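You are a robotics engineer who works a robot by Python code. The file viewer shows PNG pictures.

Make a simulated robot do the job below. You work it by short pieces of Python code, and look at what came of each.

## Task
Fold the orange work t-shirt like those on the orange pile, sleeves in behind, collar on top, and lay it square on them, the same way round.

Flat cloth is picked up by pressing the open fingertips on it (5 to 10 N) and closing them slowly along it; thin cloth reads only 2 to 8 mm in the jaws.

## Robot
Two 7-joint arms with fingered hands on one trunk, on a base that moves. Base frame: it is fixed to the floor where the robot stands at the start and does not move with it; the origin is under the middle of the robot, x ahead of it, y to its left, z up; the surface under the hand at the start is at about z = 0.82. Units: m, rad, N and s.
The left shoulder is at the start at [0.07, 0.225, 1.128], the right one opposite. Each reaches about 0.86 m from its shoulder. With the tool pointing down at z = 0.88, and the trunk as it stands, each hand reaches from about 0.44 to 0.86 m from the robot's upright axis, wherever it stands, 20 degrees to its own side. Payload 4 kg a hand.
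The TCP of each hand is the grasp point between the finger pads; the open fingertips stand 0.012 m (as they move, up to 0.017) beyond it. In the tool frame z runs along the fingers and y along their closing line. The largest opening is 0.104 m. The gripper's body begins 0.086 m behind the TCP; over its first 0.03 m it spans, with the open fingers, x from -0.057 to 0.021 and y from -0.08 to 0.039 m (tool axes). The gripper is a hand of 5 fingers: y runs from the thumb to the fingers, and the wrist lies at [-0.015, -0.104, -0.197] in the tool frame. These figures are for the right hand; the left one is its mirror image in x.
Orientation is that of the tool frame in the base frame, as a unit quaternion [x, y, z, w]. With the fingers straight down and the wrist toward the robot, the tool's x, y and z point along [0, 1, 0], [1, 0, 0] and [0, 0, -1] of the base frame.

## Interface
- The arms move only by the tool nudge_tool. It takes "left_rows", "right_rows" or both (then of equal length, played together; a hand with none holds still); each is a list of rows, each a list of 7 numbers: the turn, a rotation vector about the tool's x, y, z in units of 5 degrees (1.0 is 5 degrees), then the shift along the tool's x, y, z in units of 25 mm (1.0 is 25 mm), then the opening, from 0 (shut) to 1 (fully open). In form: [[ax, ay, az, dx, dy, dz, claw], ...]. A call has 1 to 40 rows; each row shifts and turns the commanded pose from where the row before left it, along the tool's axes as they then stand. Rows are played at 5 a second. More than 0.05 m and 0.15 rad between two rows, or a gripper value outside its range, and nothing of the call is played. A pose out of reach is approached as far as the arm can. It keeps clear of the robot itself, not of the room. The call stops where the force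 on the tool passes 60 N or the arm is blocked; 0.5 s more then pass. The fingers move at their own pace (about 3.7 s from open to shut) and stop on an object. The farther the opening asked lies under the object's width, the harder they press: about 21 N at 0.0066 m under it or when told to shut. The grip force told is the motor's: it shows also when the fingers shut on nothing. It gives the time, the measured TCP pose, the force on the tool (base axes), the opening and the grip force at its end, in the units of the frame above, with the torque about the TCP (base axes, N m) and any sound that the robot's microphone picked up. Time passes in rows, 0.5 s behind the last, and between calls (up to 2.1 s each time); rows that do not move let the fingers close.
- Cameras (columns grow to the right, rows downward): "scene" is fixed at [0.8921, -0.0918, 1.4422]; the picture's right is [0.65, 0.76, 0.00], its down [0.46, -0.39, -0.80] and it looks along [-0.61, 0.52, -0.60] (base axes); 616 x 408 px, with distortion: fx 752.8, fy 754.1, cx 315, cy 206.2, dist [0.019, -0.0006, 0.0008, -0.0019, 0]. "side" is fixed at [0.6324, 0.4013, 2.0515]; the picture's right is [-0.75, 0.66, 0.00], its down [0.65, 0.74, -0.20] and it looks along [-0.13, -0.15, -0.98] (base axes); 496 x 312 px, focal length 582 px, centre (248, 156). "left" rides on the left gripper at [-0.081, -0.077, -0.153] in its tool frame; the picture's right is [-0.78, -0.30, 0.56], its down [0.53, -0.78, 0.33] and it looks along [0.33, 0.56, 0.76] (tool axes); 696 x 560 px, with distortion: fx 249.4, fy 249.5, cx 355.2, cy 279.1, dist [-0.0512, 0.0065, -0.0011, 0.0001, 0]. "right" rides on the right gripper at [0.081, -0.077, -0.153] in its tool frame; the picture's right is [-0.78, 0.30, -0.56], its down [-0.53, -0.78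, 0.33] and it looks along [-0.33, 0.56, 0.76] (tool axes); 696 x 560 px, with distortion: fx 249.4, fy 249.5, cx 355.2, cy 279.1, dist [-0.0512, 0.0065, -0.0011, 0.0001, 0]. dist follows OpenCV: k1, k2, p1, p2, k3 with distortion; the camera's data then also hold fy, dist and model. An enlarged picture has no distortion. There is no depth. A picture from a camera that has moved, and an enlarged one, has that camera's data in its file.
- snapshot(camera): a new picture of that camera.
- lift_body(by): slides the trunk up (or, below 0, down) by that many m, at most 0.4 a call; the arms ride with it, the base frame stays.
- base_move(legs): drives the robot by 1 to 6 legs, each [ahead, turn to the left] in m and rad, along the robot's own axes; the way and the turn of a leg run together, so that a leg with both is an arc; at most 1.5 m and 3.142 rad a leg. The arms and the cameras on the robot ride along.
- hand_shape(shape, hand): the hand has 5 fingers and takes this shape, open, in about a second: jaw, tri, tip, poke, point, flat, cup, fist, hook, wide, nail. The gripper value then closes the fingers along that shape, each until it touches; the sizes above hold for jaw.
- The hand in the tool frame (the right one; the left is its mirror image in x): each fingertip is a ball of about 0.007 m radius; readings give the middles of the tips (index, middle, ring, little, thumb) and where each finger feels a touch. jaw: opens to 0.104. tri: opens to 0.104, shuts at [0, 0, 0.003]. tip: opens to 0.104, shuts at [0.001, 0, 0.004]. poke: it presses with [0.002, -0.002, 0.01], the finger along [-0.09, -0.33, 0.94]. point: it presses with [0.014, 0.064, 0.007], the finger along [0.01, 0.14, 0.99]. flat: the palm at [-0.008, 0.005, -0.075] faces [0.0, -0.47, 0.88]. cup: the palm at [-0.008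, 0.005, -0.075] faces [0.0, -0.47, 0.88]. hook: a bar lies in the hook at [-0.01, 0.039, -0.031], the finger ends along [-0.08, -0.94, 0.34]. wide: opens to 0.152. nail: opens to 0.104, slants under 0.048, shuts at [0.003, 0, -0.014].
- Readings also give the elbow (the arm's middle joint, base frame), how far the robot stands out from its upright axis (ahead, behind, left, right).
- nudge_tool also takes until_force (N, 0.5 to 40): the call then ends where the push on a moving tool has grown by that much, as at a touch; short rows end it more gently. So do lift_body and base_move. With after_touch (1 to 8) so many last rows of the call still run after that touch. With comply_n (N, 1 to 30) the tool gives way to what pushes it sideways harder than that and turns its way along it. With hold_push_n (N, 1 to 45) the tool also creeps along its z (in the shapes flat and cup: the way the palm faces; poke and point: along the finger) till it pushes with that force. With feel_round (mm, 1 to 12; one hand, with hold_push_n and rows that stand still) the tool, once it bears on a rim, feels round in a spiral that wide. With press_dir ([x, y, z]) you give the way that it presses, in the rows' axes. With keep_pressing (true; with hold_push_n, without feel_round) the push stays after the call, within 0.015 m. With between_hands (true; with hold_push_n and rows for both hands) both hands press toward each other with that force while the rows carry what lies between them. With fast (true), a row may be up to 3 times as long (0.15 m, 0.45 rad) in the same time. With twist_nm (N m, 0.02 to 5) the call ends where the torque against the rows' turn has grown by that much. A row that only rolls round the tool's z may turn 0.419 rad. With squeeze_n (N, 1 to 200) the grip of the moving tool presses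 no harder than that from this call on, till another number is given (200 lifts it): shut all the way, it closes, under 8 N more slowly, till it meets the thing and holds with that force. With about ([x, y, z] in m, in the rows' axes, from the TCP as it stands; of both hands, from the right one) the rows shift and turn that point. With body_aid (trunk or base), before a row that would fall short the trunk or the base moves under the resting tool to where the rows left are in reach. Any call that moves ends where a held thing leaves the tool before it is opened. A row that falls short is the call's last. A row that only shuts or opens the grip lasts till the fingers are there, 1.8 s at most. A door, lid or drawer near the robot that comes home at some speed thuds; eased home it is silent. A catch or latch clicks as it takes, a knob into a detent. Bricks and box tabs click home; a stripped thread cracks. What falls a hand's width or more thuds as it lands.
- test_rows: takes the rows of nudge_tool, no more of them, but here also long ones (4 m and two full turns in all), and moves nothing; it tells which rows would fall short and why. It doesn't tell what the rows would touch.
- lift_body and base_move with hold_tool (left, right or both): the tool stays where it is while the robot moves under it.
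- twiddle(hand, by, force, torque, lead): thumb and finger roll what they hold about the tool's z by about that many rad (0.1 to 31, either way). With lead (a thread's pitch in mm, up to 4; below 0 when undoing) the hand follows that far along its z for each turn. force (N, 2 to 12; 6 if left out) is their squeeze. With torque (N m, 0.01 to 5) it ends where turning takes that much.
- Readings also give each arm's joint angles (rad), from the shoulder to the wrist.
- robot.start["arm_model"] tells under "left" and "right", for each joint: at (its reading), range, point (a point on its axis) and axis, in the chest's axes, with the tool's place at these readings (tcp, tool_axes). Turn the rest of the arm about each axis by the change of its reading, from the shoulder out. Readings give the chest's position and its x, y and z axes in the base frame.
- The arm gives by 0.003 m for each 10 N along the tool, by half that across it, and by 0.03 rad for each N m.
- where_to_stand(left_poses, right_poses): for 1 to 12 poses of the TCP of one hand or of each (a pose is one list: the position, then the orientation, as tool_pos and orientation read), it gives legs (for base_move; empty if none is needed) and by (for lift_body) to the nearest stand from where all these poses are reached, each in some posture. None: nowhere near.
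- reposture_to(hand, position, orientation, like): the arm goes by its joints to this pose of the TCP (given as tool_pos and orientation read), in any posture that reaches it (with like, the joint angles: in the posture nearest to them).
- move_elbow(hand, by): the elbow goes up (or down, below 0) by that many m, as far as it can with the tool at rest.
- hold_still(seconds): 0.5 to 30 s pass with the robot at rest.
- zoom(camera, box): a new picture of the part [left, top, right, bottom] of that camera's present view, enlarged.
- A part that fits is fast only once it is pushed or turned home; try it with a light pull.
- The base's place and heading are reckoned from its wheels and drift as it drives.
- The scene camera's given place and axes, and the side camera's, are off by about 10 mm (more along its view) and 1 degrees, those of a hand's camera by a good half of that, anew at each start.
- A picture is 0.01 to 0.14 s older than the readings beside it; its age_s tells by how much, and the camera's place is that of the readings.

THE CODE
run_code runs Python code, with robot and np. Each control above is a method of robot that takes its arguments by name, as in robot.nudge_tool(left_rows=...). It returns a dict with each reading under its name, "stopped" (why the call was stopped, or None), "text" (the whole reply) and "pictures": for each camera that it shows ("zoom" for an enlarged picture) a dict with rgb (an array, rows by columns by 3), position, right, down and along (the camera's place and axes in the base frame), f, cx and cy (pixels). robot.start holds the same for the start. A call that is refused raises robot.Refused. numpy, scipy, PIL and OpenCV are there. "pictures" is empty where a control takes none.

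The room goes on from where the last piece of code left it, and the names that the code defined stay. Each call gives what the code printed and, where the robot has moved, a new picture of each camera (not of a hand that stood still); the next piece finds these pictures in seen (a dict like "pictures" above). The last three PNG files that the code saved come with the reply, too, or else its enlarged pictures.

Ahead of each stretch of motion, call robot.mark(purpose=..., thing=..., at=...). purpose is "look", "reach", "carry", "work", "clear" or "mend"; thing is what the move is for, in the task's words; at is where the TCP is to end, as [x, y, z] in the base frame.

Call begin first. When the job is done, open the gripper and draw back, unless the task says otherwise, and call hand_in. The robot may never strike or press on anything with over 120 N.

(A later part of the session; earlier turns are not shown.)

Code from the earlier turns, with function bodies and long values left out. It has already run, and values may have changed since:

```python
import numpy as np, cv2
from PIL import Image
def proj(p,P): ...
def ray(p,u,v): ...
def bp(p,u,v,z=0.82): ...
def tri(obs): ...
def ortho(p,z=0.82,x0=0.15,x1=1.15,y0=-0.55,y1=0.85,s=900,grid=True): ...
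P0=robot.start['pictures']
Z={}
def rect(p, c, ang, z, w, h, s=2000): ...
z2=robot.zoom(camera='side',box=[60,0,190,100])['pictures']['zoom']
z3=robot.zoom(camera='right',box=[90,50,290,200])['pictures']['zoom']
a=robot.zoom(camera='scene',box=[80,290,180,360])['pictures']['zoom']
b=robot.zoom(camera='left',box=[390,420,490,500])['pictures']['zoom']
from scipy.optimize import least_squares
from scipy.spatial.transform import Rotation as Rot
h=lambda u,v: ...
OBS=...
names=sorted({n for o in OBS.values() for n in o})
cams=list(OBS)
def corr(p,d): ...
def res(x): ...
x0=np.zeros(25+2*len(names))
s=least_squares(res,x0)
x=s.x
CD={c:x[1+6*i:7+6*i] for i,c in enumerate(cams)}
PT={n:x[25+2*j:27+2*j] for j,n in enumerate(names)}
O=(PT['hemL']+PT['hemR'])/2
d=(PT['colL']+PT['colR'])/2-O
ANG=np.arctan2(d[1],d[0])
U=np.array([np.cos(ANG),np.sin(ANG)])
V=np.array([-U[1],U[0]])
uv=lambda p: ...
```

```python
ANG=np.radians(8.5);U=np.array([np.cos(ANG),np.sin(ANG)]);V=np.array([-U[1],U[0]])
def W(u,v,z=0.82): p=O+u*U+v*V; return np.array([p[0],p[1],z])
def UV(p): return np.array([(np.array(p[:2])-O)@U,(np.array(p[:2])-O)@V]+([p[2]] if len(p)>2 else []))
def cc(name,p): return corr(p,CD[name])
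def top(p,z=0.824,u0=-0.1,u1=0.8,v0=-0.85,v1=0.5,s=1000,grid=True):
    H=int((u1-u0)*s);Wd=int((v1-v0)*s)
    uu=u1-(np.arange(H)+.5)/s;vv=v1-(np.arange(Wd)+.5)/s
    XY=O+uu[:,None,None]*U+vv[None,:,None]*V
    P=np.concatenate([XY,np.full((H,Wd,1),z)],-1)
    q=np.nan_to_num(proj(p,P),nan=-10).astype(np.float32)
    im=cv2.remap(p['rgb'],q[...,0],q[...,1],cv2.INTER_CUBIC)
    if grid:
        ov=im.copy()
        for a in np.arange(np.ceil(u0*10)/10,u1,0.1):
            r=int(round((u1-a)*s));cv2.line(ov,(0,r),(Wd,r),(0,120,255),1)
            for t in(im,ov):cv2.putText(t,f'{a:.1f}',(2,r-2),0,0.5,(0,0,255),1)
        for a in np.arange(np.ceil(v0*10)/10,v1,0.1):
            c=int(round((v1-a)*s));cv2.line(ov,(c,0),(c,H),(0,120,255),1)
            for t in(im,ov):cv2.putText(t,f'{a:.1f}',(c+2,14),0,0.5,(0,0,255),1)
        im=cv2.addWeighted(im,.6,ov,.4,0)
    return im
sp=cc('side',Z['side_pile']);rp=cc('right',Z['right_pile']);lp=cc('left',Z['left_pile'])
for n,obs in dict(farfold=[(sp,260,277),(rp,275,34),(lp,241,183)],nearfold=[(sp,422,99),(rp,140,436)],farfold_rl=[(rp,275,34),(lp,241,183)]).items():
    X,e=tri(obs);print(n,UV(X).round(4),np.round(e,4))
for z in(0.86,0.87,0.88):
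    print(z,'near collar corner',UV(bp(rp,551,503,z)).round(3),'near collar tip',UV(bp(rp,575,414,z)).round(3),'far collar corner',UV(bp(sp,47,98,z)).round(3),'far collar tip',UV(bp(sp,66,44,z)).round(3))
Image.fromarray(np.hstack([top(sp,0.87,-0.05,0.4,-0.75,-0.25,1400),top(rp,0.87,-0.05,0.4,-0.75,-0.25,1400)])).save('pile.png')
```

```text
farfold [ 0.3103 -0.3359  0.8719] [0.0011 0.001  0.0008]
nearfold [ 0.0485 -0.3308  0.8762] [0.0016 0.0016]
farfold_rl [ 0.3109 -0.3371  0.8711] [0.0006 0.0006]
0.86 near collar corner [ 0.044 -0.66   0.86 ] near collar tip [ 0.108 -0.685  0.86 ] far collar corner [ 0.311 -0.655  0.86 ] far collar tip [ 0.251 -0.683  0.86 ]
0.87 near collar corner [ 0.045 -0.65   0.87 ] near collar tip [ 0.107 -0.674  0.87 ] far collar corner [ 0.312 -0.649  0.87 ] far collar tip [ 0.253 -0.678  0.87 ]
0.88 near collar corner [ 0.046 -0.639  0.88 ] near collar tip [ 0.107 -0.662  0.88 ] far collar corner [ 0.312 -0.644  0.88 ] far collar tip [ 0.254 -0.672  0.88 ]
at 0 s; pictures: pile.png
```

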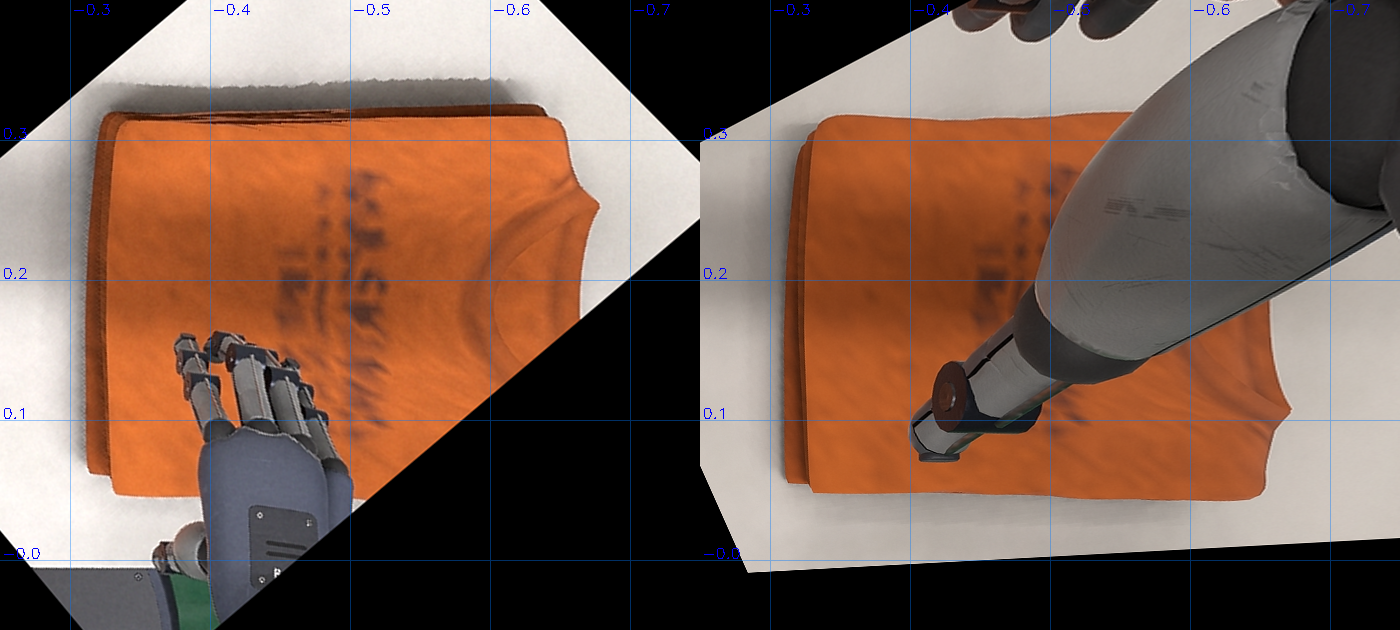

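```python
AM=robot.start['arm_model']
def fk(side,q,full=False):
    m=AM[side];R=np.eye(3);t=np.zeros(3);pts=[];axs=[]
    for i in range(7):
        p=np.array(m['point'][i]);a=np.array(m['axis'][i]);a=a/np.linalg.norm(a)
        pts.append(R@p+t);axs.append(R@a)
        Ri=Rot.from_rotvec(a*(q[i]-m['at'][i])).as_matrix()
        t=t+R@(p-Ri@p);R=R@Ri
    T=R@np.array(m['tcp'])+t;A=R@np.array(m['tool_axes']).T
    return (T,A,np.array(pts),np.array(axs)) if full else (T,A)
for s_ in('left','right'):
    T,A,pts,axs=fk(s_,np.zeros(7),True);print(s_,T.round(3));print(A.round(2));print(np.hstack([pts,axs]).round(3))
import time
t=time.time();r=robot.test_rows(left_rows=[[0,0,0,0,16,6,1]]);print(time.time()-t,r)
q=[0.707,0.707,0,0]
t=time.time();r=robot.where_to_stand(left_poses=[list(W(0.03,-0.135,0.83))+q],right_poses=[list(W(0.62,-0.135,0.83))+q]);print(time.time()-t,r)
a=robot.zoom(camera='side',box=[220,0,496,170])['pictures']['zoom']
b=robot.zoom(camera='scene',box=[0,0,400,260])['pictures']['zoom']
sc=cc('scene',P0['scene'])
print('rack leg',UV(bp(sc,167,212,0)),'yellow',UV(bp(sc,190,225,0)),UV(bp(sc,135,205,0)),UV(bp(sc,30,115,0)))
```

```text
left [ 0.035  0.21  -0.86 ]
[[-0.   0.8 -0.6]
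 [ 1.   0.   0. ]
 [ 0.  -0.6 -0.8]]
[[ 0.07   0.155  0.     0.    -1.    -0.   ]
 [ 0.07   0.225  0.     1.     0.     0.   ]
 [ 0.07   0.225 -0.099 -0.    -0.     1.   ]
 [ 0.09   0.225 -0.33  -0.    -1.    -0.   ]
 [ 0.07   0.225 -0.429 -0.    -0.     1.   ]
 [ 0.07   0.225 -0.64   0.    -1.    -0.   ]
 [ 0.07   0.225 -0.695 -0.    -0.     1.   ]]
right [ 0.035 -0.21  -0.86 ]
[[-0.   0.8 -0.6]
 [ 1.   0.   0. ]
 [ 0.  -0.6 -0.8]]
[[ 0.07  -0.155  0.     0.    -1.    -0.   ]
 [ 0.07  -0.225 -0.    -1.     0.    -0.   ]
 [ 0.07  -0.225 -0.099  0.     0.    -1.   ]
 [ 0.09  -0.225 -0.33  -0.    -1.    -0.   ]
 [ 0.07  -0.225 -0.429  0.     0.    -1.   ]
 [ 0.07  -0.225 -0.64  -0.    -1.    -0.   ]
 [ 0.07  -0.225 -0.695 -0.     0.    -1.   ]]
0.202009916305542 {'stopped': None, 'text': 'left hand would fall short: row 1 (row 1: joint 1, 5 at its end (1 is at the shoulder); short by 0.058 m and 0.0 rad; no clear posture reaches the last pose from here; it does with the base 0.1 m ahead and 0.0 to the left; it does with the tool turned by [0.367, -0.367, 0.0] rad about the base axes; with body_aid the robot looks for a place from which the rows are in reach)\nleft fingertips at the last pose, as now bent (base frame): [[0.813, 0.498, 0.894], [0.814, 0.515, 0.893], [0.815, 0.532, 0.897], [0.812, 0.547, 0.916], [0.696, 0.504, 0.895]]', 'left hand would fall short': 'row 1 (row 1: joint 1, 5 at its end (1 is at the shoulder); short by 0.058 m and 0.0 rad; no clear posture reaches the last pose from here; it does with the base 0.1 m ahead and 0.0 to the left; it does with the tool turned by [0.367, -0.367, 0.0] rad about the base axes; with body_aid the robot looks for a place from which the rows are in reach)', 'left fingertips at the last pose, as now bent (base frame)': [[0.813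, 0.498, 0.894], [0.814, 0.515, 0.893], [0.815, 0.532, 0.897], [0.812, 0.547, 0.916], [0.696, 0.504, 0.895]], 'pictures': {}}
0.30344295501708984 {'stopped': None, 'text': 'legs: [[0.225, 0.0], [0.0, 1.047]]\nby: 0.1', 'legs': [[0.225, 0.0], [0.0, 1.047]], 'by': 0.1, 'pictures': {}}
rack leg [-1.01969451  0.57837333  0.        ] yellow [-0.91570696  0.58277744  0.        ] [-1.12397307  0.53451129  0.        ] [-1.87208053  0.62550663  0.        ]
at 0 s; pictures: scene, side, 012_zoom.png, 013_zoom.png
```

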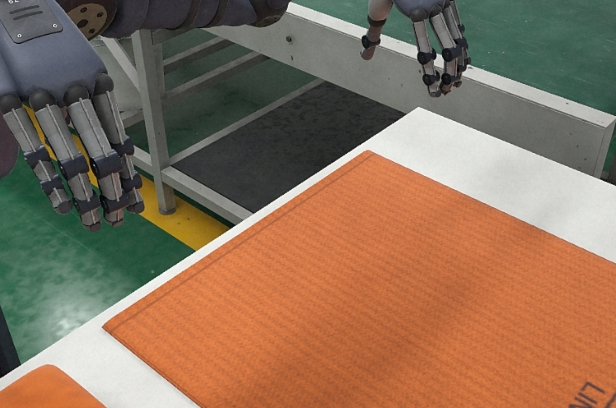

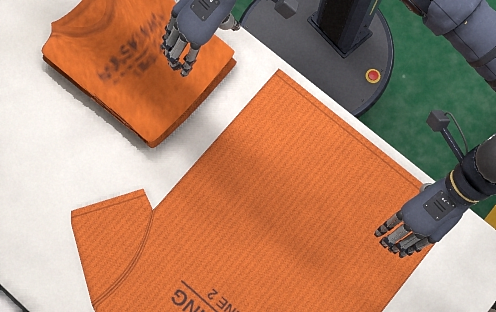

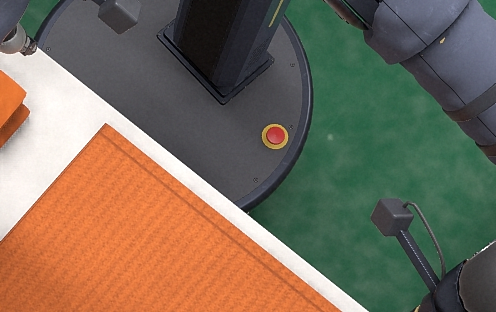

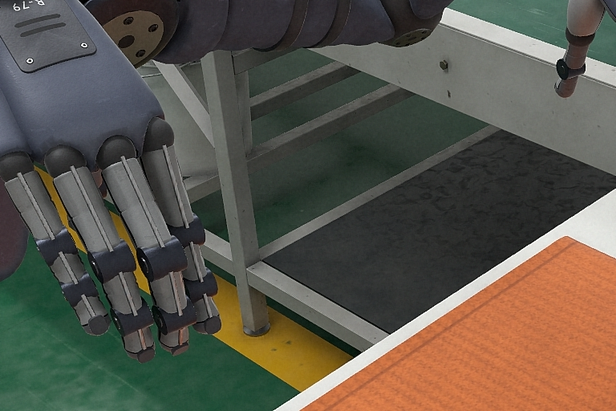

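```python
sd=cc('side',P0['side']);rc=cc('right',P0['right']);lc=cc('left',P0['left']);za=cc('side',a)
print('estop',tri([(sd,373,75.5),(rc,47,560)]))
for z in(0.2,0.25,0.3):
    pts=np.array([bp(za,u,v,z)[:2] for u,v in[(312,85),(302,140),(272,188),(250,208),(292,22),(35,35),(50,8)]])
    f=least_squares(lambda x:np.linalg.norm(pts-x[:2],axis=1)-x[2],[0,0,.27]).x
    print(z,f.round(3),'col',[bp(za,u,v,z)[:2].round(3) for u,v in[(157,35),(222,105),(274,60)]])
zz=robot.zoom(camera='left',box=[600,360,696,520])['pictures']['zoom']
zz=robot.zoom(camera='right',box=[0,430,300,560])['pictures']['zoom']
zz=robot.zoom(camera='left',box=[200,370,520,560])['pictures']['zoom']
```

```text
estop (array([-0.07807869,  0.19887147,  0.26580235]), [0.006287957395179488, 0.006287957395179346])
0.2 [-0.025 -0.011  0.271] col [array([-0.082, -0.102]), array([-0.078,  0.082]), array([-0.213,  0.081])]
0.25 [-0.007  0.     0.264] col [array([-0.062, -0.088]), array([-0.059,  0.09 ]), array([-0.191,  0.09 ])]
0.3 [0.01  0.012 0.257] col [array([-0.043, -0.074]), array([-0.04 ,  0.099]), array([-0.168,  0.098])]
at 0 s; pictures: 015_zoom.png, 016_zoom.png, 017_zoom.png
```

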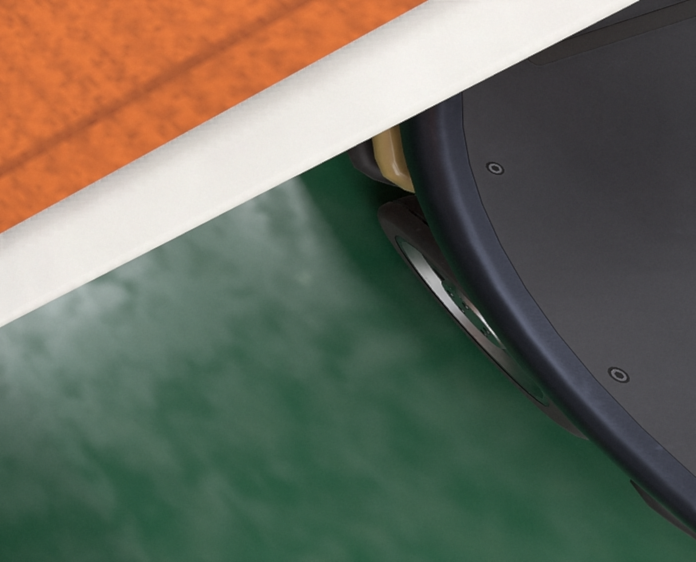

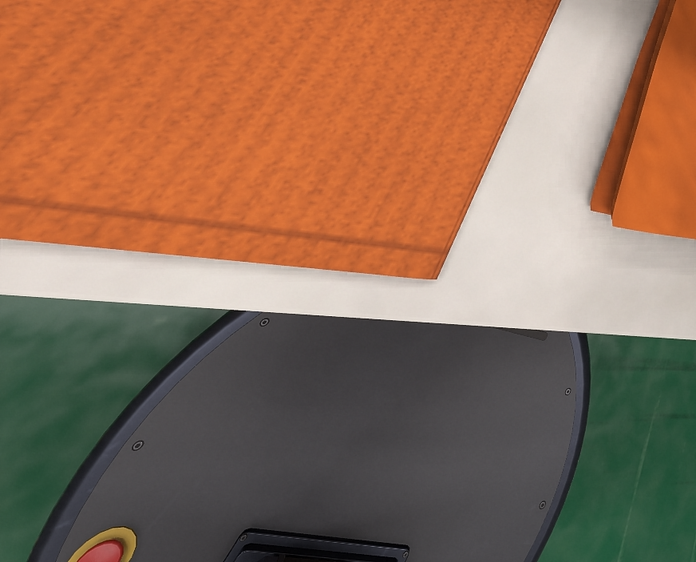

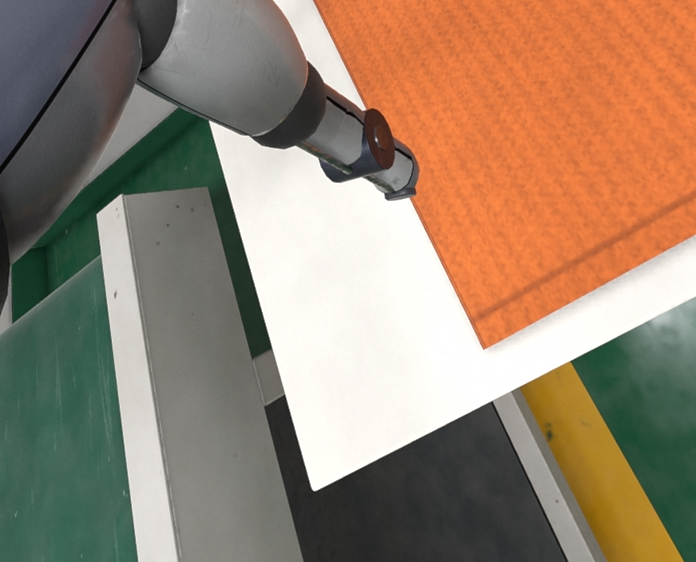

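```python
U3=np.array([*U,0]);V3=np.array([*V,0]);Z3=np.array([0,0,1.])
def Rz(a): return Rot.from_rotvec([0,0,a]).as_matrix()
def ori(yaw,roll=0,pitch=0):
    # yaw: heading of tool y from the table's u axis; roll about tool y (+: tool x side goes down); pitch about tool x (+: fingers point ahead)
    R0=np.array([[0,1,0],[1,0,0],[0,0,-1.]])
    return Rz(ANG+np.radians(yaw))@R0@Rot.from_rotvec([-np.radians(pitch),0,0]).as_matrix()@Rot.from_rotvec([0,-np.radians(roll),0]).as_matrix()
print(ori(-8.5,0,30).round(2),ori(-8.5,20,0).round(2))
LIM=np.array(AM['left']['range'])
def ik(side,T,A,q0,it=60,center=0.0):
    q=np.array(q0,float)
    for k in range(it):
        t,a,pts,axs=fk(side,q,True)
        e=np.r_[T-t,0.3*Rot.from_matrix(A@a.T).as_rotvec()]
        if np.linalg.norm(e)<3e-4: break
        J=np.vstack([np.cross(axs,t-pts).T,0.3*axs.T])
        dq=J.T@np.linalg.solve(J@J.T+4e-4*np.eye(6),e)
        n=np.abs(dq).max(); q=np.clip(q+dq*min(1,.4/n),LIM[:,0],LIM[:,1])
    return q,np.linalg.norm(e)
# closed form by swivel angle
def arm_sols(side,T,A,n=36):
    sg=1 if side=='left' else -1
    S=np.array([0.07,0.225*sg,0]);T0,A0,p0,a0=FK0[side]
    Wr=T+A@(A0.T@(p0[5]-T0));d=Wr-S;L=np.linalg.norm(d)
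    l1=np.hypot(.33,.02);l2=np.hypot(.31,.02)
    if L>l1+l2-0.002 or L<0.17: return []
    ang=np.pi-np.arccos((l1*l1+l2*l2-L*L)/(2*l1*l2));q4=ang+np.arctan2(.02,.33)+np.arctan2(.02,.31)
    E0=np.array([.02,0,-.33]);R4=Rot.from_rotvec([0,-q4,0]).as_matrix();W0=E0+R4@np.array([-.02,0,-.31])
    w0=W0/np.linalg.norm(W0);e0=E0-w0*(E0@w0);e0/=np.linalg.norm(e0);B0=np.stack([w0,e0,np.cross(w0,e0)],1)
    w=d/L;dn=-Z3-w*(-Z3@w);dn/=np.linalg.norm(dn);ot=np.cross(w,dn)*sg
    out=[]
    for ph in np.linspace(-np.pi,np.pi,n,endpoint=False):
        e=np.cos(ph)*dn+np.sin(ph)*ot;Rs=np.stack([w,e,np.cross(w,e)],1)@B0.T
        y1,x2,z3=Rot.from_matrix(Rs).as_euler('YXZ')
        Rw=(Rs@R4).T@A@A0.T
        a,b,c=Rot.from_matrix(Rw).as_euler('ZYZ')
        wr=lambda t:(t+np.pi)%(2*np.pi)-np.pi
        for (Y,X,Zz) in((y1,x2,z3),(wr(y1+np.pi),wr(np.pi-x2),wr(z3+np.pi))):
          for (aa,bb,cc_) in((a,b,c),(wr(a+np.pi),-b,wr(c+np.pi))):
            q=np.array([-Y,sg*X,sg*Zz,q4,sg*aa,-bb,sg*cc_])
            m=np.minimum(q-LIM[:,0],LIM[:,1]-q).min()
            if m>0: out.append((ph,q,m,S+Rs@E0,Wr,L))
    return out
FK0={s_:fk(s_,np.zeros(7),True) for s_ in('left','right')}
for s_ in('left','right'):
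    T,A=fk(s_,AM[s_]['at']);so=arm_sols(s_,T,A,72)
    b=min(so,key=lambda s:np.abs(s[1]-AM[s_]['at']).max());print(s_,np.degrees(b[0]),b[1].round(2),fk(s_,b[1])[0]-T)
```

```text
[[ 0.    0.87  0.5 ]
 [ 1.    0.    0.  ]
 [ 0.    0.5  -0.87]] [[ 0.    1.    0.  ]
 [ 0.94  0.   -0.34]
 [-0.34  0.   -0.94]]
left 49.99999999999999 [-0.5   1.19  1.22  2.06  1.46 -1.69  0.12] [-7.22143398e-05 -2.97376978e-04  1.93063370e-04]
right 109.99999999999997 [ 2.14  0.12 -1.47  1.77  1.51 -1.67  1.64] [-0.00011149 -0.0003245   0.00024132]
at 0 s; pictures: none, as the robot has not moved
```

```python
def chest_of(st):  # st=(u,v,theta deg,z)
    return W(st[0],st[1],st[3]),Rz(ANG+np.radians(st[2]))
def boxd(P,lo,hi): return np.linalg.norm(np.maximum(np.maximum(lo-P,P-hi),0),axis=-1)
def segs(side,T,A,E,Wr):
    sg=1 if side=='left' else -1;S=np.array([0.07,0.225*sg,0]);t=np.linspace(0,1,6)[:,None]
    cam=T+A@np.array([-0.081*sg,-0.077,-0.153])
    P=np.vstack([S+(E-S)*(0.35+0.65*t),E+(Wr-E)*t,Wr+(T-Wr)*t,cam]);r=np.r_[[.055]*6,[.05]*6,[.05]*6,.025]
    return P,r
def score_pose(side,T,A,st,n=24):
    c,R=chest_of(st);Tl=R.T@(T-c);Al=R.T@A;out=[]
    for ph,q,m,E,Wr,L in arm_sols(side,Tl,Al,n):
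        if q[5]>0: continue
        P,r=segs(side,Tl,Al,E,Wr)
        cl=(np.minimum(boxd(P,np.array([-.08,-.16,-.18]),np.array([.13,.16,.12])),boxd(P,np.array([-.19,-.09,-1]),np.array([-.06,.09,.5])))-r).min()
        tab=E[2]+st[3]-0.06-0.88
        out.append((min(m/3,cl,tab,(0.64-L)*1.5),ph,q,P,r,m,cl,L))
    return out
def pair(Tl,Al,Tr,Ar,st):
    a=sorted(score_pose('left',Tl,Al,st),key=lambda s:-s[0])[:5];b=sorted(score_pose('right',Tr,Ar,st),key=lambda s:-s[0])[:5]
    best=(-1,None,None)
    for x in a:
        for y in b:
            d=(np.linalg.norm(x[3][:,None]-y[3][None],axis=-1)-x[4][:,None]-y[4][None]).min()
            s=min(x[0],y[0],d)
            if s>best[0]: best=(s,x,y)
    return best
def fold_score(st,sgn,yl,yr,rr,pt=0):
    v0=0.135*sgn;out=[]
    for v,z,p in((v0,0.83,0),(v0-sgn*0.25,1.08,pt)):
        out.append(pair(W(0.035,v,z),ori(yl,0,p),W(0.62,v,z),ori(yr,rr,p),st))
        if out[-1][0]<0: return -1,out
    return min(o[0] for o in out),out
import itertools
t=time.time()
for sgn in(-1,1):
    R_=[]
    for u,v,th,z in itertools.product((-0.25,-0.2,-0.15),(-0.25,-0.33,-0.41,-0.49,-0.57),(45,60,75,90),(1.128,1.22)):
        s,o=fold_score((u,v,th,z),sgn,85,80,15,20)
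        R_.append((round(s,3),u,v,th,z))
    R_.sort(reverse=True);print(sgn,R_[:14],time.time()-t)
```

```text
-1 [(np.float64(0.007), -0.15, -0.41, 60, 1.22), (np.float64(0.006), -0.15, -0.41, 75, 1.128), (np.float64(0.003), -0.15, -0.41, 75, 1.22), (np.float64(0.001), -0.15, -0.49, 90, 1.128), (-1, -0.15, -0.25, 90, 1.22), (-1, -0.15, -0.25, 90, 1.128), (-1, -0.15, -0.25, 75, 1.22), (-1, -0.15, -0.25, 75, 1.128), (-1, -0.15, -0.25, 60, 1.22), (-1, -0.15, -0.25, 60, 1.128), (-1, -0.15, -0.25, 45, 1.22), (-1, -0.15, -0.25, 45, 1.128), (-1, -0.15, -0.33, 90, 1.22), (-1, -0.15, -0.33, 90, 1.128)] 0.9317383766174316
1 [(-1, -0.15, -0.25, 90, 1.22), (-1, -0.15, -0.25, 90, 1.128), (-1, -0.15, -0.25, 75, 1.22), (-1, -0.15, -0.25, 75, 1.128), (-1, -0.15, -0.25, 60, 1.22), (-1, -0.15, -0.25, 60, 1.128), (-1, -0.15, -0.25, 45, 1.22), (-1, -0.15, -0.25, 45, 1.128), (-1, -0.15, -0.33, 90, 1.22), (-1, -0.15, -0.33, 90, 1.128), (-1, -0.15, -0.33, 75, 1.22), (-1, -0.15, -0.33, 75, 1.128), (-1, -0.15, -0.33, 60, 1.22), (-1, -0.15, -0.33, 60, 1.128)] 1.5287902355194092
at 0 s; pictures: none, as the robot has not moved
```

```python
def best1(side,T,A,st):
    o=score_pose(side,T,A,st)
    return max([s[0] for s in o]) if o else -1
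for st in[(-0.15,-0.41,70,1.15),(-0.15,-0.25,60,1.15),(-0.15,-0.15,45,1.15),(-0.15,-0.15,70,1.15),(-0.2,-0.3,45,1.15),(-0.25,-0.3,45,1.15)]:
    print(st)
    for side,u in(('left',0.035),('right',0.62)):
        for v,z in((-0.135,.83),(0.115,1.08),(0.135,.83),(-0.115,1.08)):
            print('  ',side[0],v,z,' '.join(f'{y}:{int(1000*best1(side,W(u,v,z),ori(y,15 if side=="right" else 0),st)):5d}' for y in(-120,-90,-60,-30,0,30,60,90,120)))
```

```text
(-0.15, -0.41, 70, 1.15)
   l -0.135 0.83 -120:   19 -90:   34 -60:   48 -30:   55 0:   54 30:   42 60:   24 90:    9 120:-1000
   l 0.115 1.08 -120:-1000 -90:-1000 -60:   38 -30:   55 0:   65 30:   66 60:   57 90:   44 120:   22
   l 0.135 0.83 -120:-1000 -90:-1000 -60:   33 -30:   53 0:   64 30:   65 60:   58 90:   45 120:   30
   l -0.115 1.08 -120:   20 -90:   35 -60:   49 -30:   57 0:   57 30:   46 60:   29 90:    8 120:   -2
   r -0.135 0.83 -120:-1000 -90:-1000 -60:-1000 -30:   51 0:  111 30:  119 60:  123 90:  123 120:   65
   r 0.115 1.08 -120:-1000 -90:-1000 -60:-1000 -30:-1000 0:-1000 30:-1000 60:-1000 90:-1000 120:-1000
   r 0.135 0.83 -120:-1000 -90:-1000 -60:-1000 -30:-1000 0:-1000 30:-1000 60:-1000 90:-1000 120:-1000
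   r -0.115 1.08 -120:-1000 -90:-1000 -60:-1000 -30:   33 0:  104 30:  117 60:  121 90:  122 120:   56
(-0.15, -0.25, 60, 1.15)
   l -0.135 0.83 -120:   14 -90:   28 -60:    5 -30:  -25 0:  -27 30:  -50 60:  -55 90:  -66 120:-1000
   l 0.115 1.08 -120:   42 -90:   58 -60:   71 -30:   80 0:   82 30:   73 60:   58 90:   36 120:   25
   l 0.135 0.83 -120:   45 -90:   59 -60:   72 -30:   81 0:   84 30:   77 60:   62 90:   47 120:   33
   l -0.115 1.08 -120:   18 -90:   29 -60:   22 -30:  -25 0:  -25 30:  -42 60:  -50 90:  -48 120:  -37
   r -0.135 0.83 -120:-1000 -90:-1000 -60:   57 -30:  111 0:  119 30:  124 60:  125 90:  125 120:   93
   r 0.115 1.08 -120:-1000 -90:-1000 -60:-1000 -30:-1000 0:-1000 30:   61 60:   82 90:   51 120:-1000
   r 0.135 0.83 -120:-1000 -90:-1000 -60:-1000 -30:-1000 0:-1000 30:   41 60:   63 90:   35 120:-1000
   r -0.115 1.08 -120:-1000 -90:-1000 -60:   44 -30:   98 0:  112 30:  122 60:  124 90:  124 120:   90
(-0.15, -0.15, 45, 1.15)
   l -0.135 0.83 -120:   12 -90:  -16 -60:  -25 -30:  -50 0:  -50 30:  -50 60:  -55 90:-1000 120:-1000
   l 0.115 1.08 -120:   67 -90:   80 -60:   91 -30:   44 0:    3 30:-1000 60:   30 90:   34 120:    9
   l 0.135 0.83 -120:   69 -90:   83 -60:   93 -30:   52 0:    8 30:-1000 60:   26 90:    5 120:   18
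   l -0.115 1.08 -120:  -24 -90:  -24 -60:  -25 -30:  -35 0:  -50 30:  -50 60:  -50 90:  -50 120:-1000
   r -0.135 0.83 -120:-1000 -90:-1000 -60:   56 -30:  100 0:  111 30:  118 60:  121 90:  120 120:   66
   r 0.115 1.08 -120:-1000 -90:-1000 -60:-1000 -30:-1000 0:   19 30:   72 60:   82 90:   55 120:-1000
   r 0.135 0.83 -120:-1000 -90:-1000 -60:-1000 -30:-1000 0:-1000 30:   59 60:   75 90:   40 120:-1000
   r -0.115 1.08 -120:-1000 -90:-1000 -60:   38 -30:   70 0:  108 30:  116 60:  120 90:  119 120:   65
(-0.15, -0.15, 70, 1.15)
   l -0.135 0.83 -120:  -37 -90:  -26 -60:  -39 -30:  -50 0:  -50 30:  -50 60:  -50 90:  -55 120:-1000
   l 0.115 1.08 -120:   18 -90:   33 -60:   47 -30:   54 0:   52 30:   39 60:   21 90:    1 120:   -8
   l 0.135 0.83 -120:   20 -90:   35 -60:   48 -30:   56 0:   55 30:   44 60:   26 90:   11 120:    0
   l -0.115 1.08 -120:  -48 -90:  -50 -60:  -50 -30:  -50 0:  -50 30:  -50 60:-1000 90:-1000 120:-1000
   r -0.135 0.83 -120:    1 -90:   61 -60:  121 -30:  125 0:  123 30:  119 60:  118 90:  119 120:   97
   r 0.115 1.08 -120:-1000 -90:-1000 -60:-1000 -30:   61 0:  109 30:  120 60:  123 90:  124 120:   70
   r 0.135 0.83 -120:-1000 -90:-1000 -60:-1000 -30:   42 0:  109 30:  118 60:  122 90:  122 120:   61
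   r -0.115 1.08 -120:-1000 -90:   54 -60:   95 -30:  110 0:  120 30:  121 60:  119 90:  120 120:  101
(-0.2, -0.3, 45, 1.15)
   l -0.135 0.83 -120:   40 -90:   54 -60:   62 -30:   29 0:   16 30:    5 60:   -1 90:-1000 120:   -1
   l 0.115 1.08 -120:   57 -90:   79 -60:   91 -30:   99 0:  101 30:   94 60:   79 90:   58 120:   36
   l 0.135 0.83 -120:   67 -90:   79 -60:   91 -30:  100 0:  102 30:   97 60:   84 90:   67 120:   57
   l -0.115 1.08 -120:   44 -90:   57 -60:   66 -30:   43 0:   30 30:   20 60:   12 90:    4 120:  -17
   r -0.135 0.83 -120:-1000 -90:-1000 -60:-1000 -30:-1000 0:   48 30:   90 60:   91 90:   41 120:-1000
   r 0.115 1.08 -120:-1000 -90:-1000 -60:-1000 -30:-1000 0:-1000 30:-1000 60:-1000 90:-1000 120:-1000
   r 0.135 0.83 -120:-1000 -90:-1000 -60:-1000 -30:-1000 0:-1000 30:-1000 60:-1000 90:-1000 120:-1000
   r -0.115 1.08 -120:-1000 -90:-1000 -60:-1000 -30:-1000 0:   32 30:   81 60:   81 90:   32 120:-1000
(-0.25, -0.3, 45, 1.15)
   l -0.135 0.83 -120:   30 -90:   44 -60:   53 -30:   53 0:   42 30:   25 60:    9 90:   -2 120:-1000
   l 0.115 1.08 -120:   44 -90:   67 -60:   80 -30:   89 0:   90 30:   84 60:   69 90:   48 120:   26
   l 0.135 0.83 -120:   53 -90:   67 -60:   80 -30:   89 0:   92 30:   86 60:   74 90:   60 120:   47
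   l -0.115 1.08 -120:   34 -90:   48 -60:   57 -30:   58 0:   48 30:   31 60:   10 90:   -1 120:  -17
   r -0.135 0.83 -120:-1000 -90:-1000 -60:-1000 -30:-1000 0:-1000 30:   28 60:   22 90:-1000 120:-1000
   r 0.115 1.08 -120:-1000 -90:-1000 -60:-1000 -30:-1000 0:-1000 30:-1000 60:-1000 90:-1000 120:-1000
   r 0.135 0.83 -120:-1000 -90:-1000 -60:-1000 -30:-1000 0:-1000 30:-1000 60:-1000 90:-1000 120:-1000
   r -0.115 1.08 -120:-1000 -90:-1000 -60:-1000 -30:-1000 0:-1000 30:   16 60:   13 90:-1000 120:-1000
at 0 s; pictures: none, as the robot has not moved
```

```python
def conf(st,v,z,lo,ro,ul=0.035,ur=0.62):
    return max((pair(W(ul,v,z),ori(*l),W(ur,v,z),ori(*r),st)[0],l,r) for l in lo for r in ro)
t=time.time();R_=[]
for u,v,th,z in itertools.product((-0.24,-0.2,-0.16),(-0.1,-0.17,-0.24,-0.31,-0.38),(25,35,45,55,65,75),(1.13,1.2)):
    st=(u,v,th,z)
    a_=conf(st,-0.135,.83,[(-80,0,0)],[(75,15,0)])[0];b_=conf(st,0.105,1.08,[(-70,0,0)],[(65,25,25)])[0]
    c_=conf(st,0.135,.83,[(-80,0,0)],[(75,15,0)])[0];d_=conf(st,-0.105,1.08,[(-70,0,0)],[(75,15,0)])[0]
    R_.append((min(a_,b_),min(c_,d_),st,np.round([a_,b_,c_,d_],3)))
print(time.time()-t)
for key in(lambda r:min(r[:2]),lambda r:r[0],lambda r:r[1]):
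    for r in sorted(R_,key=key,reverse=True)[:8]: print(r[2],r[3])
    print()
```

```text
4.7324864864349365
(-0.16, -0.24, 55, 1.13) [0.036 0.074 0.035 0.042]
(-0.16, -0.24, 65, 1.13) [0.022 0.053 0.051 0.025]
(-0.16, -0.31, 75, 1.13) [0.019 0.029 0.023 0.025]
(-0.16, -0.24, 65, 1.2) [0.019 0.057 0.047 0.025]
(-0.16, -0.31, 65, 1.13) [0.035 0.053 0.019 0.042]
(-0.16, -0.31, 75, 1.2) [0.015 0.033 0.016 0.028]
(-0.2, -0.24, 65, 1.13) [0.014 0.043 0.029 0.021]
(-0.16, -0.24, 55, 1.2) [0.034 0.077 0.011 0.042]

(-0.16, -0.31, 45, 1.13) [ 0.068  0.066 -1.     0.075]
(-0.16, -0.31, 45, 1.2) [ 0.065  0.068 -1.     0.078]
(-0.16, -0.38, 55, 1.2) [ 0.06   0.06  -1.     0.071]
(-0.16, -0.38, 55, 1.13) [ 0.063  0.053 -1.     0.068]
(-0.16, -0.31, 55, 1.13) [ 0.052  0.075 -1.     0.059]
(-0.16, -0.31, 55, 1.2) [ 0.049  0.078 -1.     0.061]
(-0.16, -0.24, 45, 1.2) [ 0.045  0.086 -1.     0.037]
(-0.2, -0.24, 45, 1.13) [ 0.045  0.08  -1.     0.053]

(-0.16, -0.24, 55, 1.13) [0.036 0.074 0.035 0.042]
(-0.16, -0.24, 65, 1.13) [0.022 0.053 0.051 0.025]
(-0.16, -0.24, 65, 1.2) [0.019 0.057 0.047 0.025]
(-0.16, -0.31, 75, 1.13) [0.019 0.029 0.023 0.025]
(-0.2, -0.24, 65, 1.13) [0.014 0.043 0.029 0.021]
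(-0.16, -0.31, 65, 1.13) [0.035 0.053 0.019 0.042]
(-0.16, -0.31, 75, 1.2) [0.015 0.033 0.016 0.028]
(-0.16, -0.24, 55, 1.2) [0.034 0.077 0.011 0.042]
at 0 s; pictures: none, as the robot has not moved
```

```python
from scipy.spatial.transform import Slerp
ST={'r':robot.start}
def pose(side,r=None):
    r=r or ST['r'];return np.array(r[side+'_tool_pos']),Rot.from_quat(r[side+'_orientation']).as_matrix()
def to_rows(p0,poses,claws):
    rows=[];T,A=p0
    for (T2,A2),c in zip(poses,claws):
        rows.append([*(Rot.from_matrix(A.T@A2).as_rotvec()/np.radians(5)),*(A.T@(T2-T)/0.025),c]);T,A=T2,A2
    return [[float(x) for x in r] for r in rows]
def virt(T,A,st):
    # the pose, as it would stand to the robot at stand st, put before the robot as it stands now
    c,R=chest_of(st);r=ST['r'];c0=np.array(r['chest position']);R0=np.array(r['chest axes']).T
    return c0+R0@R.T@(T-c),R0@R.T@A
def vtest(st,L=None,R=None):
    kw={}
    if L: kw['left_rows']=to_rows(pose('left'),[virt(*p,st) for p in L],[.6]*len(L))
    if R: kw['right_rows']=to_rows(pose('right'),[virt(*p,st) for p in R],[.6]*len(R))
    r=robot.test_rows(**kw);return r
st=(-0.16,-0.24,55,1.128)
L=[(W(0.035,.135,.95),ori(-10)),(W(0.035,.135,.83),ori(-80)),(W(0.035,-.105,1.08),ori(-70)),(W(0.035,.135,.83),ori(-80)),(W(0.035,-.135,.83),ori(-80)),(W(0.035,.105,1.08),ori(-70))]
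R=[(W(0.55,.0,1.0),ori(70)),(W(0.62,.135,.83),ori(75,15)),(W(0.62,-.105,1.08),ori(75,15)),(W(0.62,.135,.83),ori(75,15)),(W(0.62,-.135,.83),ori(75,15)),(W(0.62,.105,1.08),ori(65,25,25))]
print(vtest(st,L,R)['text']);print(virt(*L[-1],st)[0])
```

```text
left hand would fall short: row 2, 3, 4, 5, 6 (row 2: joint 1, 2 at its end (1 is at the shoulder); short by 0.051 m and 0.506 rad; the last pose is in reach with the trunk moved by -0.05 m; with body_aid the robot looks for a place from which the rows are in reach)
left fingertips at the last pose, as now bent (base frame): [[0.356, -0.006, 1.077], [0.37, -0.017, 1.076], [0.383, -0.027, 1.08], [0.397, -0.033, 1.099], [0.428, 0.086, 1.078]]
right fingertips at the last pose, as now bent (base frame): [[0.783, -0.427, 1.1], [0.784, -0.443, 1.106], [0.782, -0.458, 1.116], [0.772, -0.465, 1.136], [0.678, -0.451, 1.053]]
[0.39455388 0.03830018 1.08025292]
at 0 s; pictures: scene, side
```

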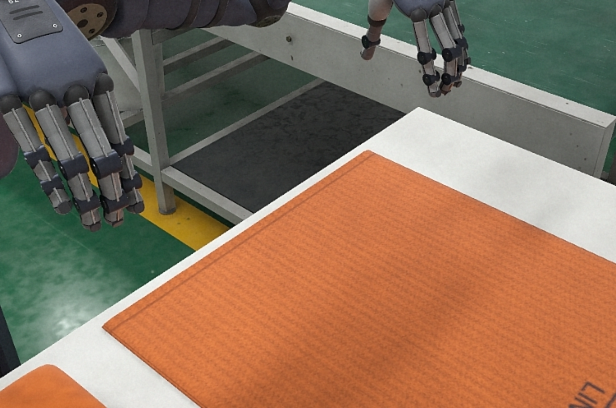

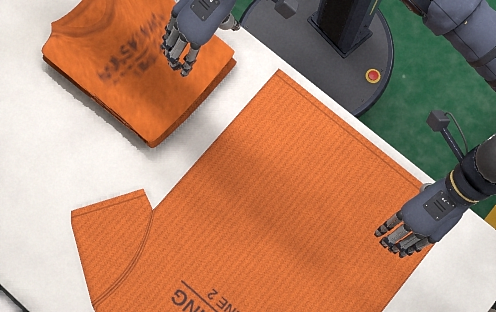

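```python
def show(side,T,A,st,n=24,thr=-0.03):
    for s in score_pose(side,T,A,st,n):
        if s[0]>thr: print('   ph',int(round(np.degrees(s[1]))),s[2].round(2),'m %.2f cl %.3f L %.3f'%s[5:8],'E',s[3][5].round(2))
for T,A in L[:1]+L[1:3]+L[4:]:
    print(UV(T).round(3));show('left',T,A,st)
```

```text
[0.035 0.135 0.95 ]
   ph 45 [ 0.84  0.51 -0.64  2.2   1.17 -1.66  0.1 ] m 0.31 cl 0.064 L 0.326 E [ 0.3   0.37 -0.18]
   ph 60 [ 1.03  0.67 -0.88  2.2   1.28 -1.44  0.18] m 0.31 cl 0.080 L 0.326 E [ 0.31  0.42 -0.13]
   ph 75 [ 1.29  0.79 -1.19  2.2   1.37 -1.21  0.24] m 0.31 cl 0.089 L 0.326 E [ 0.31  0.45 -0.06]
   ph 90 [ 1.61  0.83 -1.55  2.2   1.46 -0.97  0.28] m 0.31 cl 0.093 L 0.326 E [0.31 0.46 0.01]
   ph 105 [ 1.94  0.8  -1.92  2.2   1.55 -0.73  0.31] m 0.31 cl 0.089 L 0.326 E [0.3  0.45 0.08]
   ph 120 [ 2.21  0.68 -2.24  2.2   1.67 -0.49  0.29] m 0.31 cl 0.080 L 0.326 E [0.29 0.42 0.15]
   ph 120 [-0.93  2.46  0.91  2.2   1.67 -0.49  0.29] m 0.11 cl 0.080 L 0.326 E [0.29 0.42 0.15]
   ph 135 [ 2.4   0.52 -2.48  2.2   1.9  -0.26  0.15] m 0.09 cl 0.065 L 0.326 E [0.28 0.38 0.21]
[0.035 0.135 0.83 ]
   ph 45 [ 0.8   0.37 -0.8   1.68  1.52 -1.84 -1.26] m 0.17 cl 0.049 L 0.458 E [ 0.3   0.33 -0.21]
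   ph 60 [ 0.96  0.48 -1.05  1.68  1.68 -1.64 -1.27] m 0.37 cl 0.062 L 0.458 E [ 0.32  0.36 -0.16]
   ph 75 [ 1.17  0.55 -1.33  1.68  1.85 -1.44 -1.31] m 0.57 cl 0.070 L 0.458 E [ 0.34  0.38 -0.11]
   ph 90 [ 1.39  0.57 -1.63  1.68  2.04 -1.25 -1.38] m 0.75 cl 0.073 L 0.458 E [ 0.35  0.39 -0.05]
   ph 105 [ 1.61  0.53 -1.93  1.68  2.25 -1.09 -1.5 ] m 0.61 cl 0.070 L 0.458 E [0.36 0.38 0.  ]
   ph 120 [ 1.79  0.44 -2.2   1.68  2.51 -0.95 -1.67] m 0.35 cl 0.063 L 0.458 E [0.37 0.35 0.06]
   ph 135 [ 1.94  0.31 -2.44  1.68  2.82 -0.86 -1.9 ] m 0.04 cl 0.052 L 0.458 E [0.37 0.31 0.1 ]
[ 0.035 -0.105  1.08 ]
   ph 45 [ 1.25 -0.12 -0.78  2.1   1.73 -1.79 -0.03] m 0.21 cl 0.013 L 0.355 E [ 0.38  0.17 -0.09]
   ph 60 [ 1.42  0.03 -0.91  2.1   1.84 -1.57 -0.08] m 0.42 cl 0.029 L 0.355 E [ 0.4   0.22 -0.04]
   ph 75 [ 1.6   0.15 -1.07  2.1   1.97 -1.35 -0.16] m 0.42 cl 0.039 L 0.355 E [0.4  0.26 0.02]
   ph 90 [ 1.81  0.24 -1.26  2.1   2.13 -1.14 -0.27] m 0.42 cl 0.042 L 0.355 E [0.38 0.28 0.08]
   ph 105 [ 2.03  0.28 -1.46  2.1   2.33 -0.95 -0.43] m 0.42 cl 0.042 L 0.355 E [0.36 0.3  0.14]
   ph 120 [ 2.26  0.29 -1.66  2.1   2.6  -0.81 -0.67] m 0.26 cl 0.040 L 0.355 E [0.32 0.3  0.2 ]
   ph 165 [ 2.88  0.05 -2.21  2.1  -2.6  -0.81 -1.65] m 0.09 cl 0.010 L 0.355 E [0.17 0.22 0.32]
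[ 0.035 -0.135  0.83 ]
   ph 60 [ 0.97  0.16 -1.45  2.11  1.37 -1.31 -0.52] m 0.41 cl 0.029 L 0.351 E [ 0.34  0.26 -0.18]
   ph 75 [ 1.19  0.16 -1.62  2.11  1.48 -1.08 -0.48] m 0.41 cl 0.035 L 0.351 E [ 0.38  0.26 -0.12]
   ph 90 [ 1.41  0.13 -1.8   2.11  1.59 -0.84 -0.47] m 0.41 cl 0.036 L 0.351 E [ 0.39  0.25 -0.06]
   ph 105 [ 1.63  0.07 -1.96  2.11  1.73 -0.61 -0.5 ] m 0.41 cl 0.031 L 0.351 E [0.4  0.23 0.01]
   ph 120 [ 1.82 -0.03 -2.1   2.11  1.96 -0.39 -0.63] m 0.37 cl 0.021 L 0.351 E [0.39 0.2  0.07]
   ph 135 [ 2.01 -0.16 -2.23  2.11  2.59 -0.2  -1.16] m 0.25 cl 0.006 L 0.351 E [0.37 0.16 0.13]
   ph 150 [ 2.18 -0.3  -2.33  2.11 -2.43 -0.22 -2.32] m 0.10 cl -0.014 L 0.351 E [0.33 0.11 0.17]
[0.035 0.105 1.08 ]
   ph 45 [ 1.28  0.3  -0.67  1.76  1.92 -1.92 -0.62] m 0.08 cl 0.052 L 0.438 E [ 0.38  0.31 -0.08]
   ph 60 [ 1.43  0.44 -0.9   1.76  2.05 -1.73 -0.71] m 0.27 cl 0.064 L 0.438 E [ 0.37  0.35 -0.03]
   ph 75 [ 1.62  0.54 -1.17  1.76  2.2  -1.56 -0.82] m 0.45 cl 0.071 L 0.438 E [0.36 0.38 0.02]
   ph 90 [ 1.85  0.59 -1.46  1.76  2.38 -1.4  -0.95] m 0.49 cl 0.074 L 0.438 E [0.34 0.39 0.08]
   ph 105 [ 2.08  0.58 -1.77  1.76  2.58 -1.27 -1.12] m 0.29 cl 0.071 L 0.438 E [0.32 0.39 0.14]
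   ph 105 [-1.06  2.56  1.38  1.76  2.58 -1.27 -1.12] m 0.00 cl 0.071 L 0.438 E [0.32 0.39 0.14]
   ph 120 [ 2.3   0.52 -2.05  1.76  2.8  -1.18 -1.32] m 0.06 cl 0.063 L 0.438 E [0.3  0.37 0.19]
at 0 s; pictures: none, as the robot has not moved
```

```python
def short(r): return ' | '.join(l for l in r['text'].split('\n') if 'fingertips' not in l)
T0,A0=pose('left')
def unvirt(T,A,st):
    c,R=chest_of(st);r=ST['r'];c0=np.array(r['chest position']);R0=np.array(r['chest axes']).T
    return c+R@R0.T@(T-c0),R@R0.T@A
for via in([0.5,0.4,1.0],[0.55,0.25,0.95],[0.5,0.3,0.9],[0.45,0.3,1.0]):
    for dy in(0,-30):
        v=unvirt(np.array(via),Rz(np.radians(dy))@A0,st)
        print(via,dy,short(vtest(st,[v]+L[1:],R)))
```

```text
[0.5, 0.4, 1.0] 0 left hand would fall short: row 2, 3, 4, 5, 6 (row 2: joint 1, 2 at its end (1 is at the shoulder); short by 0.055 m and 0.332 rad; the last pose is in reach with the trunk moved by -0.05 m; with body_aid the robot looks for a place from which the rows are in reach)
[0.5, 0.4, 1.0] -30 left hand would fall short: row 2, 3, 4, 5, 6 (row 2: joint 1, 2 at its end (1 is at the shoulder); short by 0.06 m and 0.279 rad; the last pose is in reach with the trunk moved by -0.05 m; with body_aid the robot looks for a place from which the rows are in reach)
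[0.55, 0.25, 0.95] 0 left hand would fall short: row 2, 3, 4, 5, 6 (row 2: joint 1, 2 at its end (1 is at the shoulder); short by 0.054 m and 0.471 rad; the last pose is in reach with the trunk moved by -0.05 m; with body_aid the robot looks for a place from which the rows are in reach)
[0.55, 0.25, 0.95] -30 left hand would fall short: row 2, 3, 4, 5, 6 (row 2: joint 1, 2 at its end (1 is at the shoulder); short by 0.062 m and 0.419 rad; the last pose is in reach with the trunk moved by -0.05 m; with body_aid the robot looks for a place from which the rows are in reach)
[0.5, 0.3, 0.9] 0 every row is in reach
[0.5, 0.3, 0.9] -30 every row is in reach
[0.45, 0.3, 1.0] 0 left hand would fall short: row 2, 3, 4, 5, 6 (row 2: joint 1, 2 at its end (1 is at the shoulder); short by 0.046 m and 0.367 rad; the last pose is in reach with the trunk moved by -0.05 m; with body_aid the robot looks for a place from which the rows are in reach)
[0.45, 0.3, 1.0] -30 left hand would fall short: row 2, 3, 4, 5, 6 (row 2: joint 1, 2 at its end (1 is at the shoulder); short by 0.051 m and 0.297 rad; the last pose is in reach with the trunk moved by -0.05 m; with body_aid the robot looks for a place from which the rows are in reach)
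at 0 s; pictures: scene, side
```

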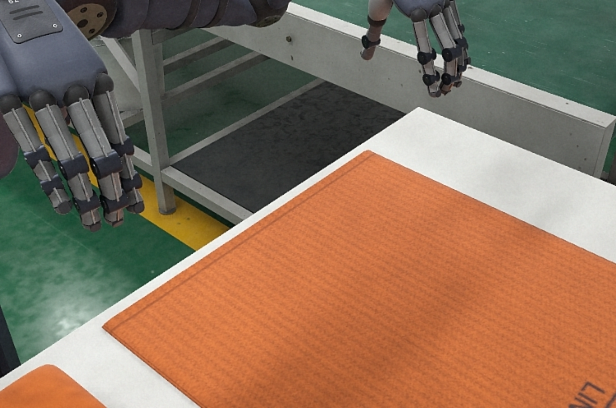

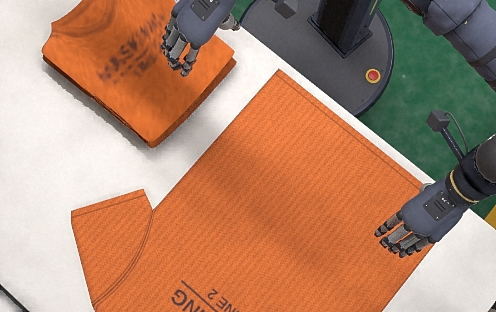

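```python
def chk(st,yl=-85,yr=80,rr=12):
    v=unvirt(np.array([0.5,0.3,0.9]),Rz(np.radians(-30))@A0,st)
    L=[v,(W(0.035,.135,.83),ori(yl)),(W(0.035,-.12,1.09),ori(yl+10)),(W(0.035,.135,.83),ori(yl)),(W(0.035,-.135,.83),ori(yl)),(W(0.035,.12,1.09),ori(yl+10))]
    R=[(W(0.55,.0,1.0),ori(70)),(W(0.625,.135,.83),ori(yr,rr)),(W(0.625,-.12,1.09),ori(yr,rr)),(W(0.625,.135,.83),ori(yr,rr)),(W(0.625,-.135,.83),ori(yr,rr)),(W(0.625,.12,1.09),ori(yr-10,rr+10,15))]
    return short(vtest(st,L,R))[:330]
for st_ in[(-0.16,-0.24,55,1.128),(-0.16,-0.20,55,1.128),(-0.16,-0.16,55,1.128),(-0.16,-0.28,55,1.128),(-0.16,-0.24,65,1.128),(-0.16,-0.24,75,1.128),(-0.2,-0.24,62,1.128),(-0.2,-0.2,62,1.128),(-0.23,-0.2,62,1.128),(-0.13,-0.24,60,1.128)]:
    print(st_,chk(st_))
```

```text
(-0.16, -0.24, 55, 1.128) every row is in reach
(-0.16, -0.2, 55, 1.128) left hand would fall short: row 3 (row 3: the arm would meet the robot's body; short by 0.031 m and 0.017 rad; the last pose is in reach with the trunk moved by -0.05 m; with body_aid the robot looks for a place from which the rows are in reach)
(-0.16, -0.16, 55, 1.128) left hand would fall short: row 3, 4, 5, 6 (row 3: the arm would meet the robot's body; short by 0.09 m and 0.035 rad; the last pose is in reach with the trunk moved by 0.2 m; with body_aid the robot looks for a place from which the rows are in reach)
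(-0.16, -0.28, 55, 1.128) right hand would fall short: row 2, 4 (row 2: the arm is stretched; short by 0.018 m and 0.017 rad; another posture of the arm reaches the last pose; with body_aid the robot looks for a place from which the rows are in reach)
(-0.16, -0.24, 65, 1.128) left hand would fall short: row 3 (row 3: the arm would meet the robot's body; short by 0.006 m and 0.0 rad; another posture of the arm reaches the last pose; with body_aid the robot looks for a place from which the rows are in reach)
(-0.16, -0.24, 75, 1.128) left hand would fall short: row 3 (row 3: the arm would meet the robot's body; short by 0.027 m and 0.017 rad; the last pose is in reach with the trunk moved by -0.05 m; with body_aid the robot looks for a place from which the rows are in reach)
(-0.2, -0.24, 62, 1.128) right hand would fall short: row 2, 4 (row 2: the arm is stretched; short by 0.004 m and 0.0 rad; another posture of the arm reaches the last pose; with body_aid the robot looks for a place from which the rows are in reach)
(-0.2, -0.2, 62, 1.128) every row is in reach
(-0.23, -0.2, 62, 1.128) right hand would fall short: row 2, 4 (row 2: joint 4 at its end (1 is at the shoulder); short by 0.017 m and 0.017 rad; another posture of the arm reaches the last pose; with body_aid the robot looks for a place from which the rows are in reach)
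(-0.13, -0.24, 60, 1.128) left hand would fall short: row 3 (row 3: the arm would meet the robot's body; short by 0.02 m and 0.017 rad; the last pose is in reach with the trunk moved by -0.05 m; with body_aid the robot looks for a place from which the rows are in reach)
at 0 s; pictures: scene, side
```

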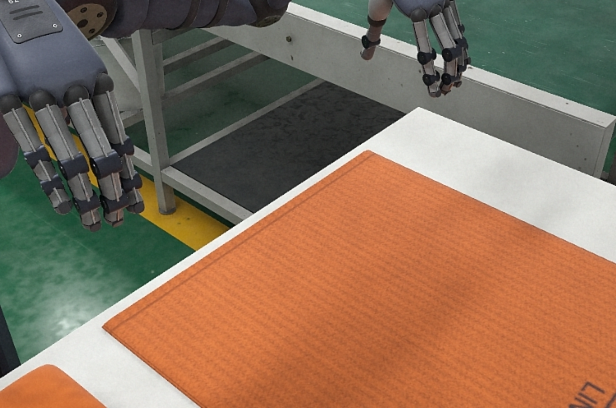

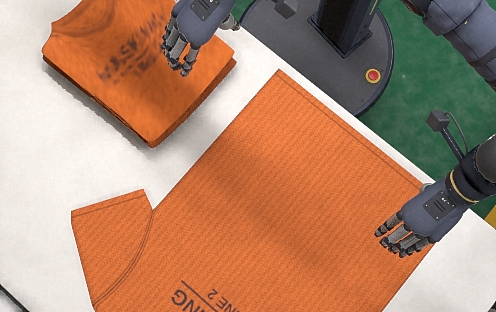

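```python
def upd(r):
    ST['r']=r
    print('t',r.get('t'),'stopped',r['stopped'])
    for s_ in('left','right'):
        if s_+'_tool_pos' in r:
            print(s_,'uvz',UV(r[s_+'_tool_pos']).round(4),'F',r.get(s_+'_ft_force'),'w',r.get(s_+'_width'),'g',r.get(s_+'_gripper_force'),'q',r.get(s_+'_joint angles'))
    b=r.get('robot x, y, heading')
    if b is not None: print('base',UV(b[:2]).round(4),np.degrees(b[2]-ANG).round(1),'chest z',r['chest position'][2])
    return r
print(chk((-0.18,-0.225,58,1.128)))
robot.mark(purpose='reach',thing='orange work t-shirt',at=[float(x) for x in W(0.035,0.137,0.83)])
r=upd(robot.base_move(legs=[[0,float(np.radians(27))]]))
print(r['text'])
```

```text
every row is in reach
t 1.9 stopped None
left uvz [-0.1182  0.277   1.0472] F [-0.5, 0.6, 0.9] w 0.1037 g 0.1 q [-0.496, 1.185, 1.222, 2.058, 1.456, -1.688, 0.124]
right uvz [ 0.0895 -0.1028  1.1337] F [-3.8, 1.2, -1.6] w 0.1037 g 0.0 q [2.131, 0.122, -1.468, 1.765, 1.506, -1.677, 1.635]
base [-0.3006 -0.3153] 18.3 chest z 1.1283
t: 1.9
left_tool_pos: [0.0906, 0.6104, 1.0472]
left_orientation: [0.524, 0.852, 0.001, 0.0]
left_ft_force: [-0.5, 0.6, 0.9]
left_ft_torque: [-0.09, -0.26, -0.14]
left_width: 0.1037
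left_gripper_force: 0.1
left_shape: jaw
left_fingertips: [[-0.0052, 0.0575, 0.0024], [0.0112, 0.0586, 0.0041], [0.0276, 0.06, 0.0001], [0.0435, 0.0569, -0.0186], [0.0003, -0.0585, 0.0018]]
left_joint angles: [-0.496, 1.185, 1.222, 2.058, 1.456, -1.688, 0.124]
left_elbow: [-0.22, 0.491, 1.031]
right_tool_pos: [0.3521, 0.2655, 1.1337]
right_orientation: [0.524, 0.852, 0.0, -0.001]
right_ft_force: [-3.8, 1.2, -1.6]
right_ft_torque: [-0.11, -0.46, 0.01]
right_width: 0.1037
right_gripper_force: 0.0
right_shape: jaw
right_fingertips: [[0.0059, 0.0579, 0.0031], [-0.0102, 0.0596, 0.0034], [-0.0279, 0.0591, -0.0001], [-0.0425, 0.0565, -0.019], [-0.0002, -0.0594, 0.0028]]
right_joint angles: [2.131, 0.122, -1.468, 1.765, 1.506, -1.677, 1.635]
right_elbow: [0.422, -0.062, 1.306]
trunk travel left (down, up): [-0.623, 0.317]
robot x, y, heading: [-0.0023, -0.0023, 0.468]
stands out: [0.51, 0.27, 0.6, 0.31]
chest position: [0.0006, -0.0002, 1.1283]
chest axes: [[0.8927, 0.4506, -0.0004], [-0.4506, 0.8927, 0.0004], [0.0005, -0.0001, 1.0]]
at 2 s; pictures: scene, right, left, side
```

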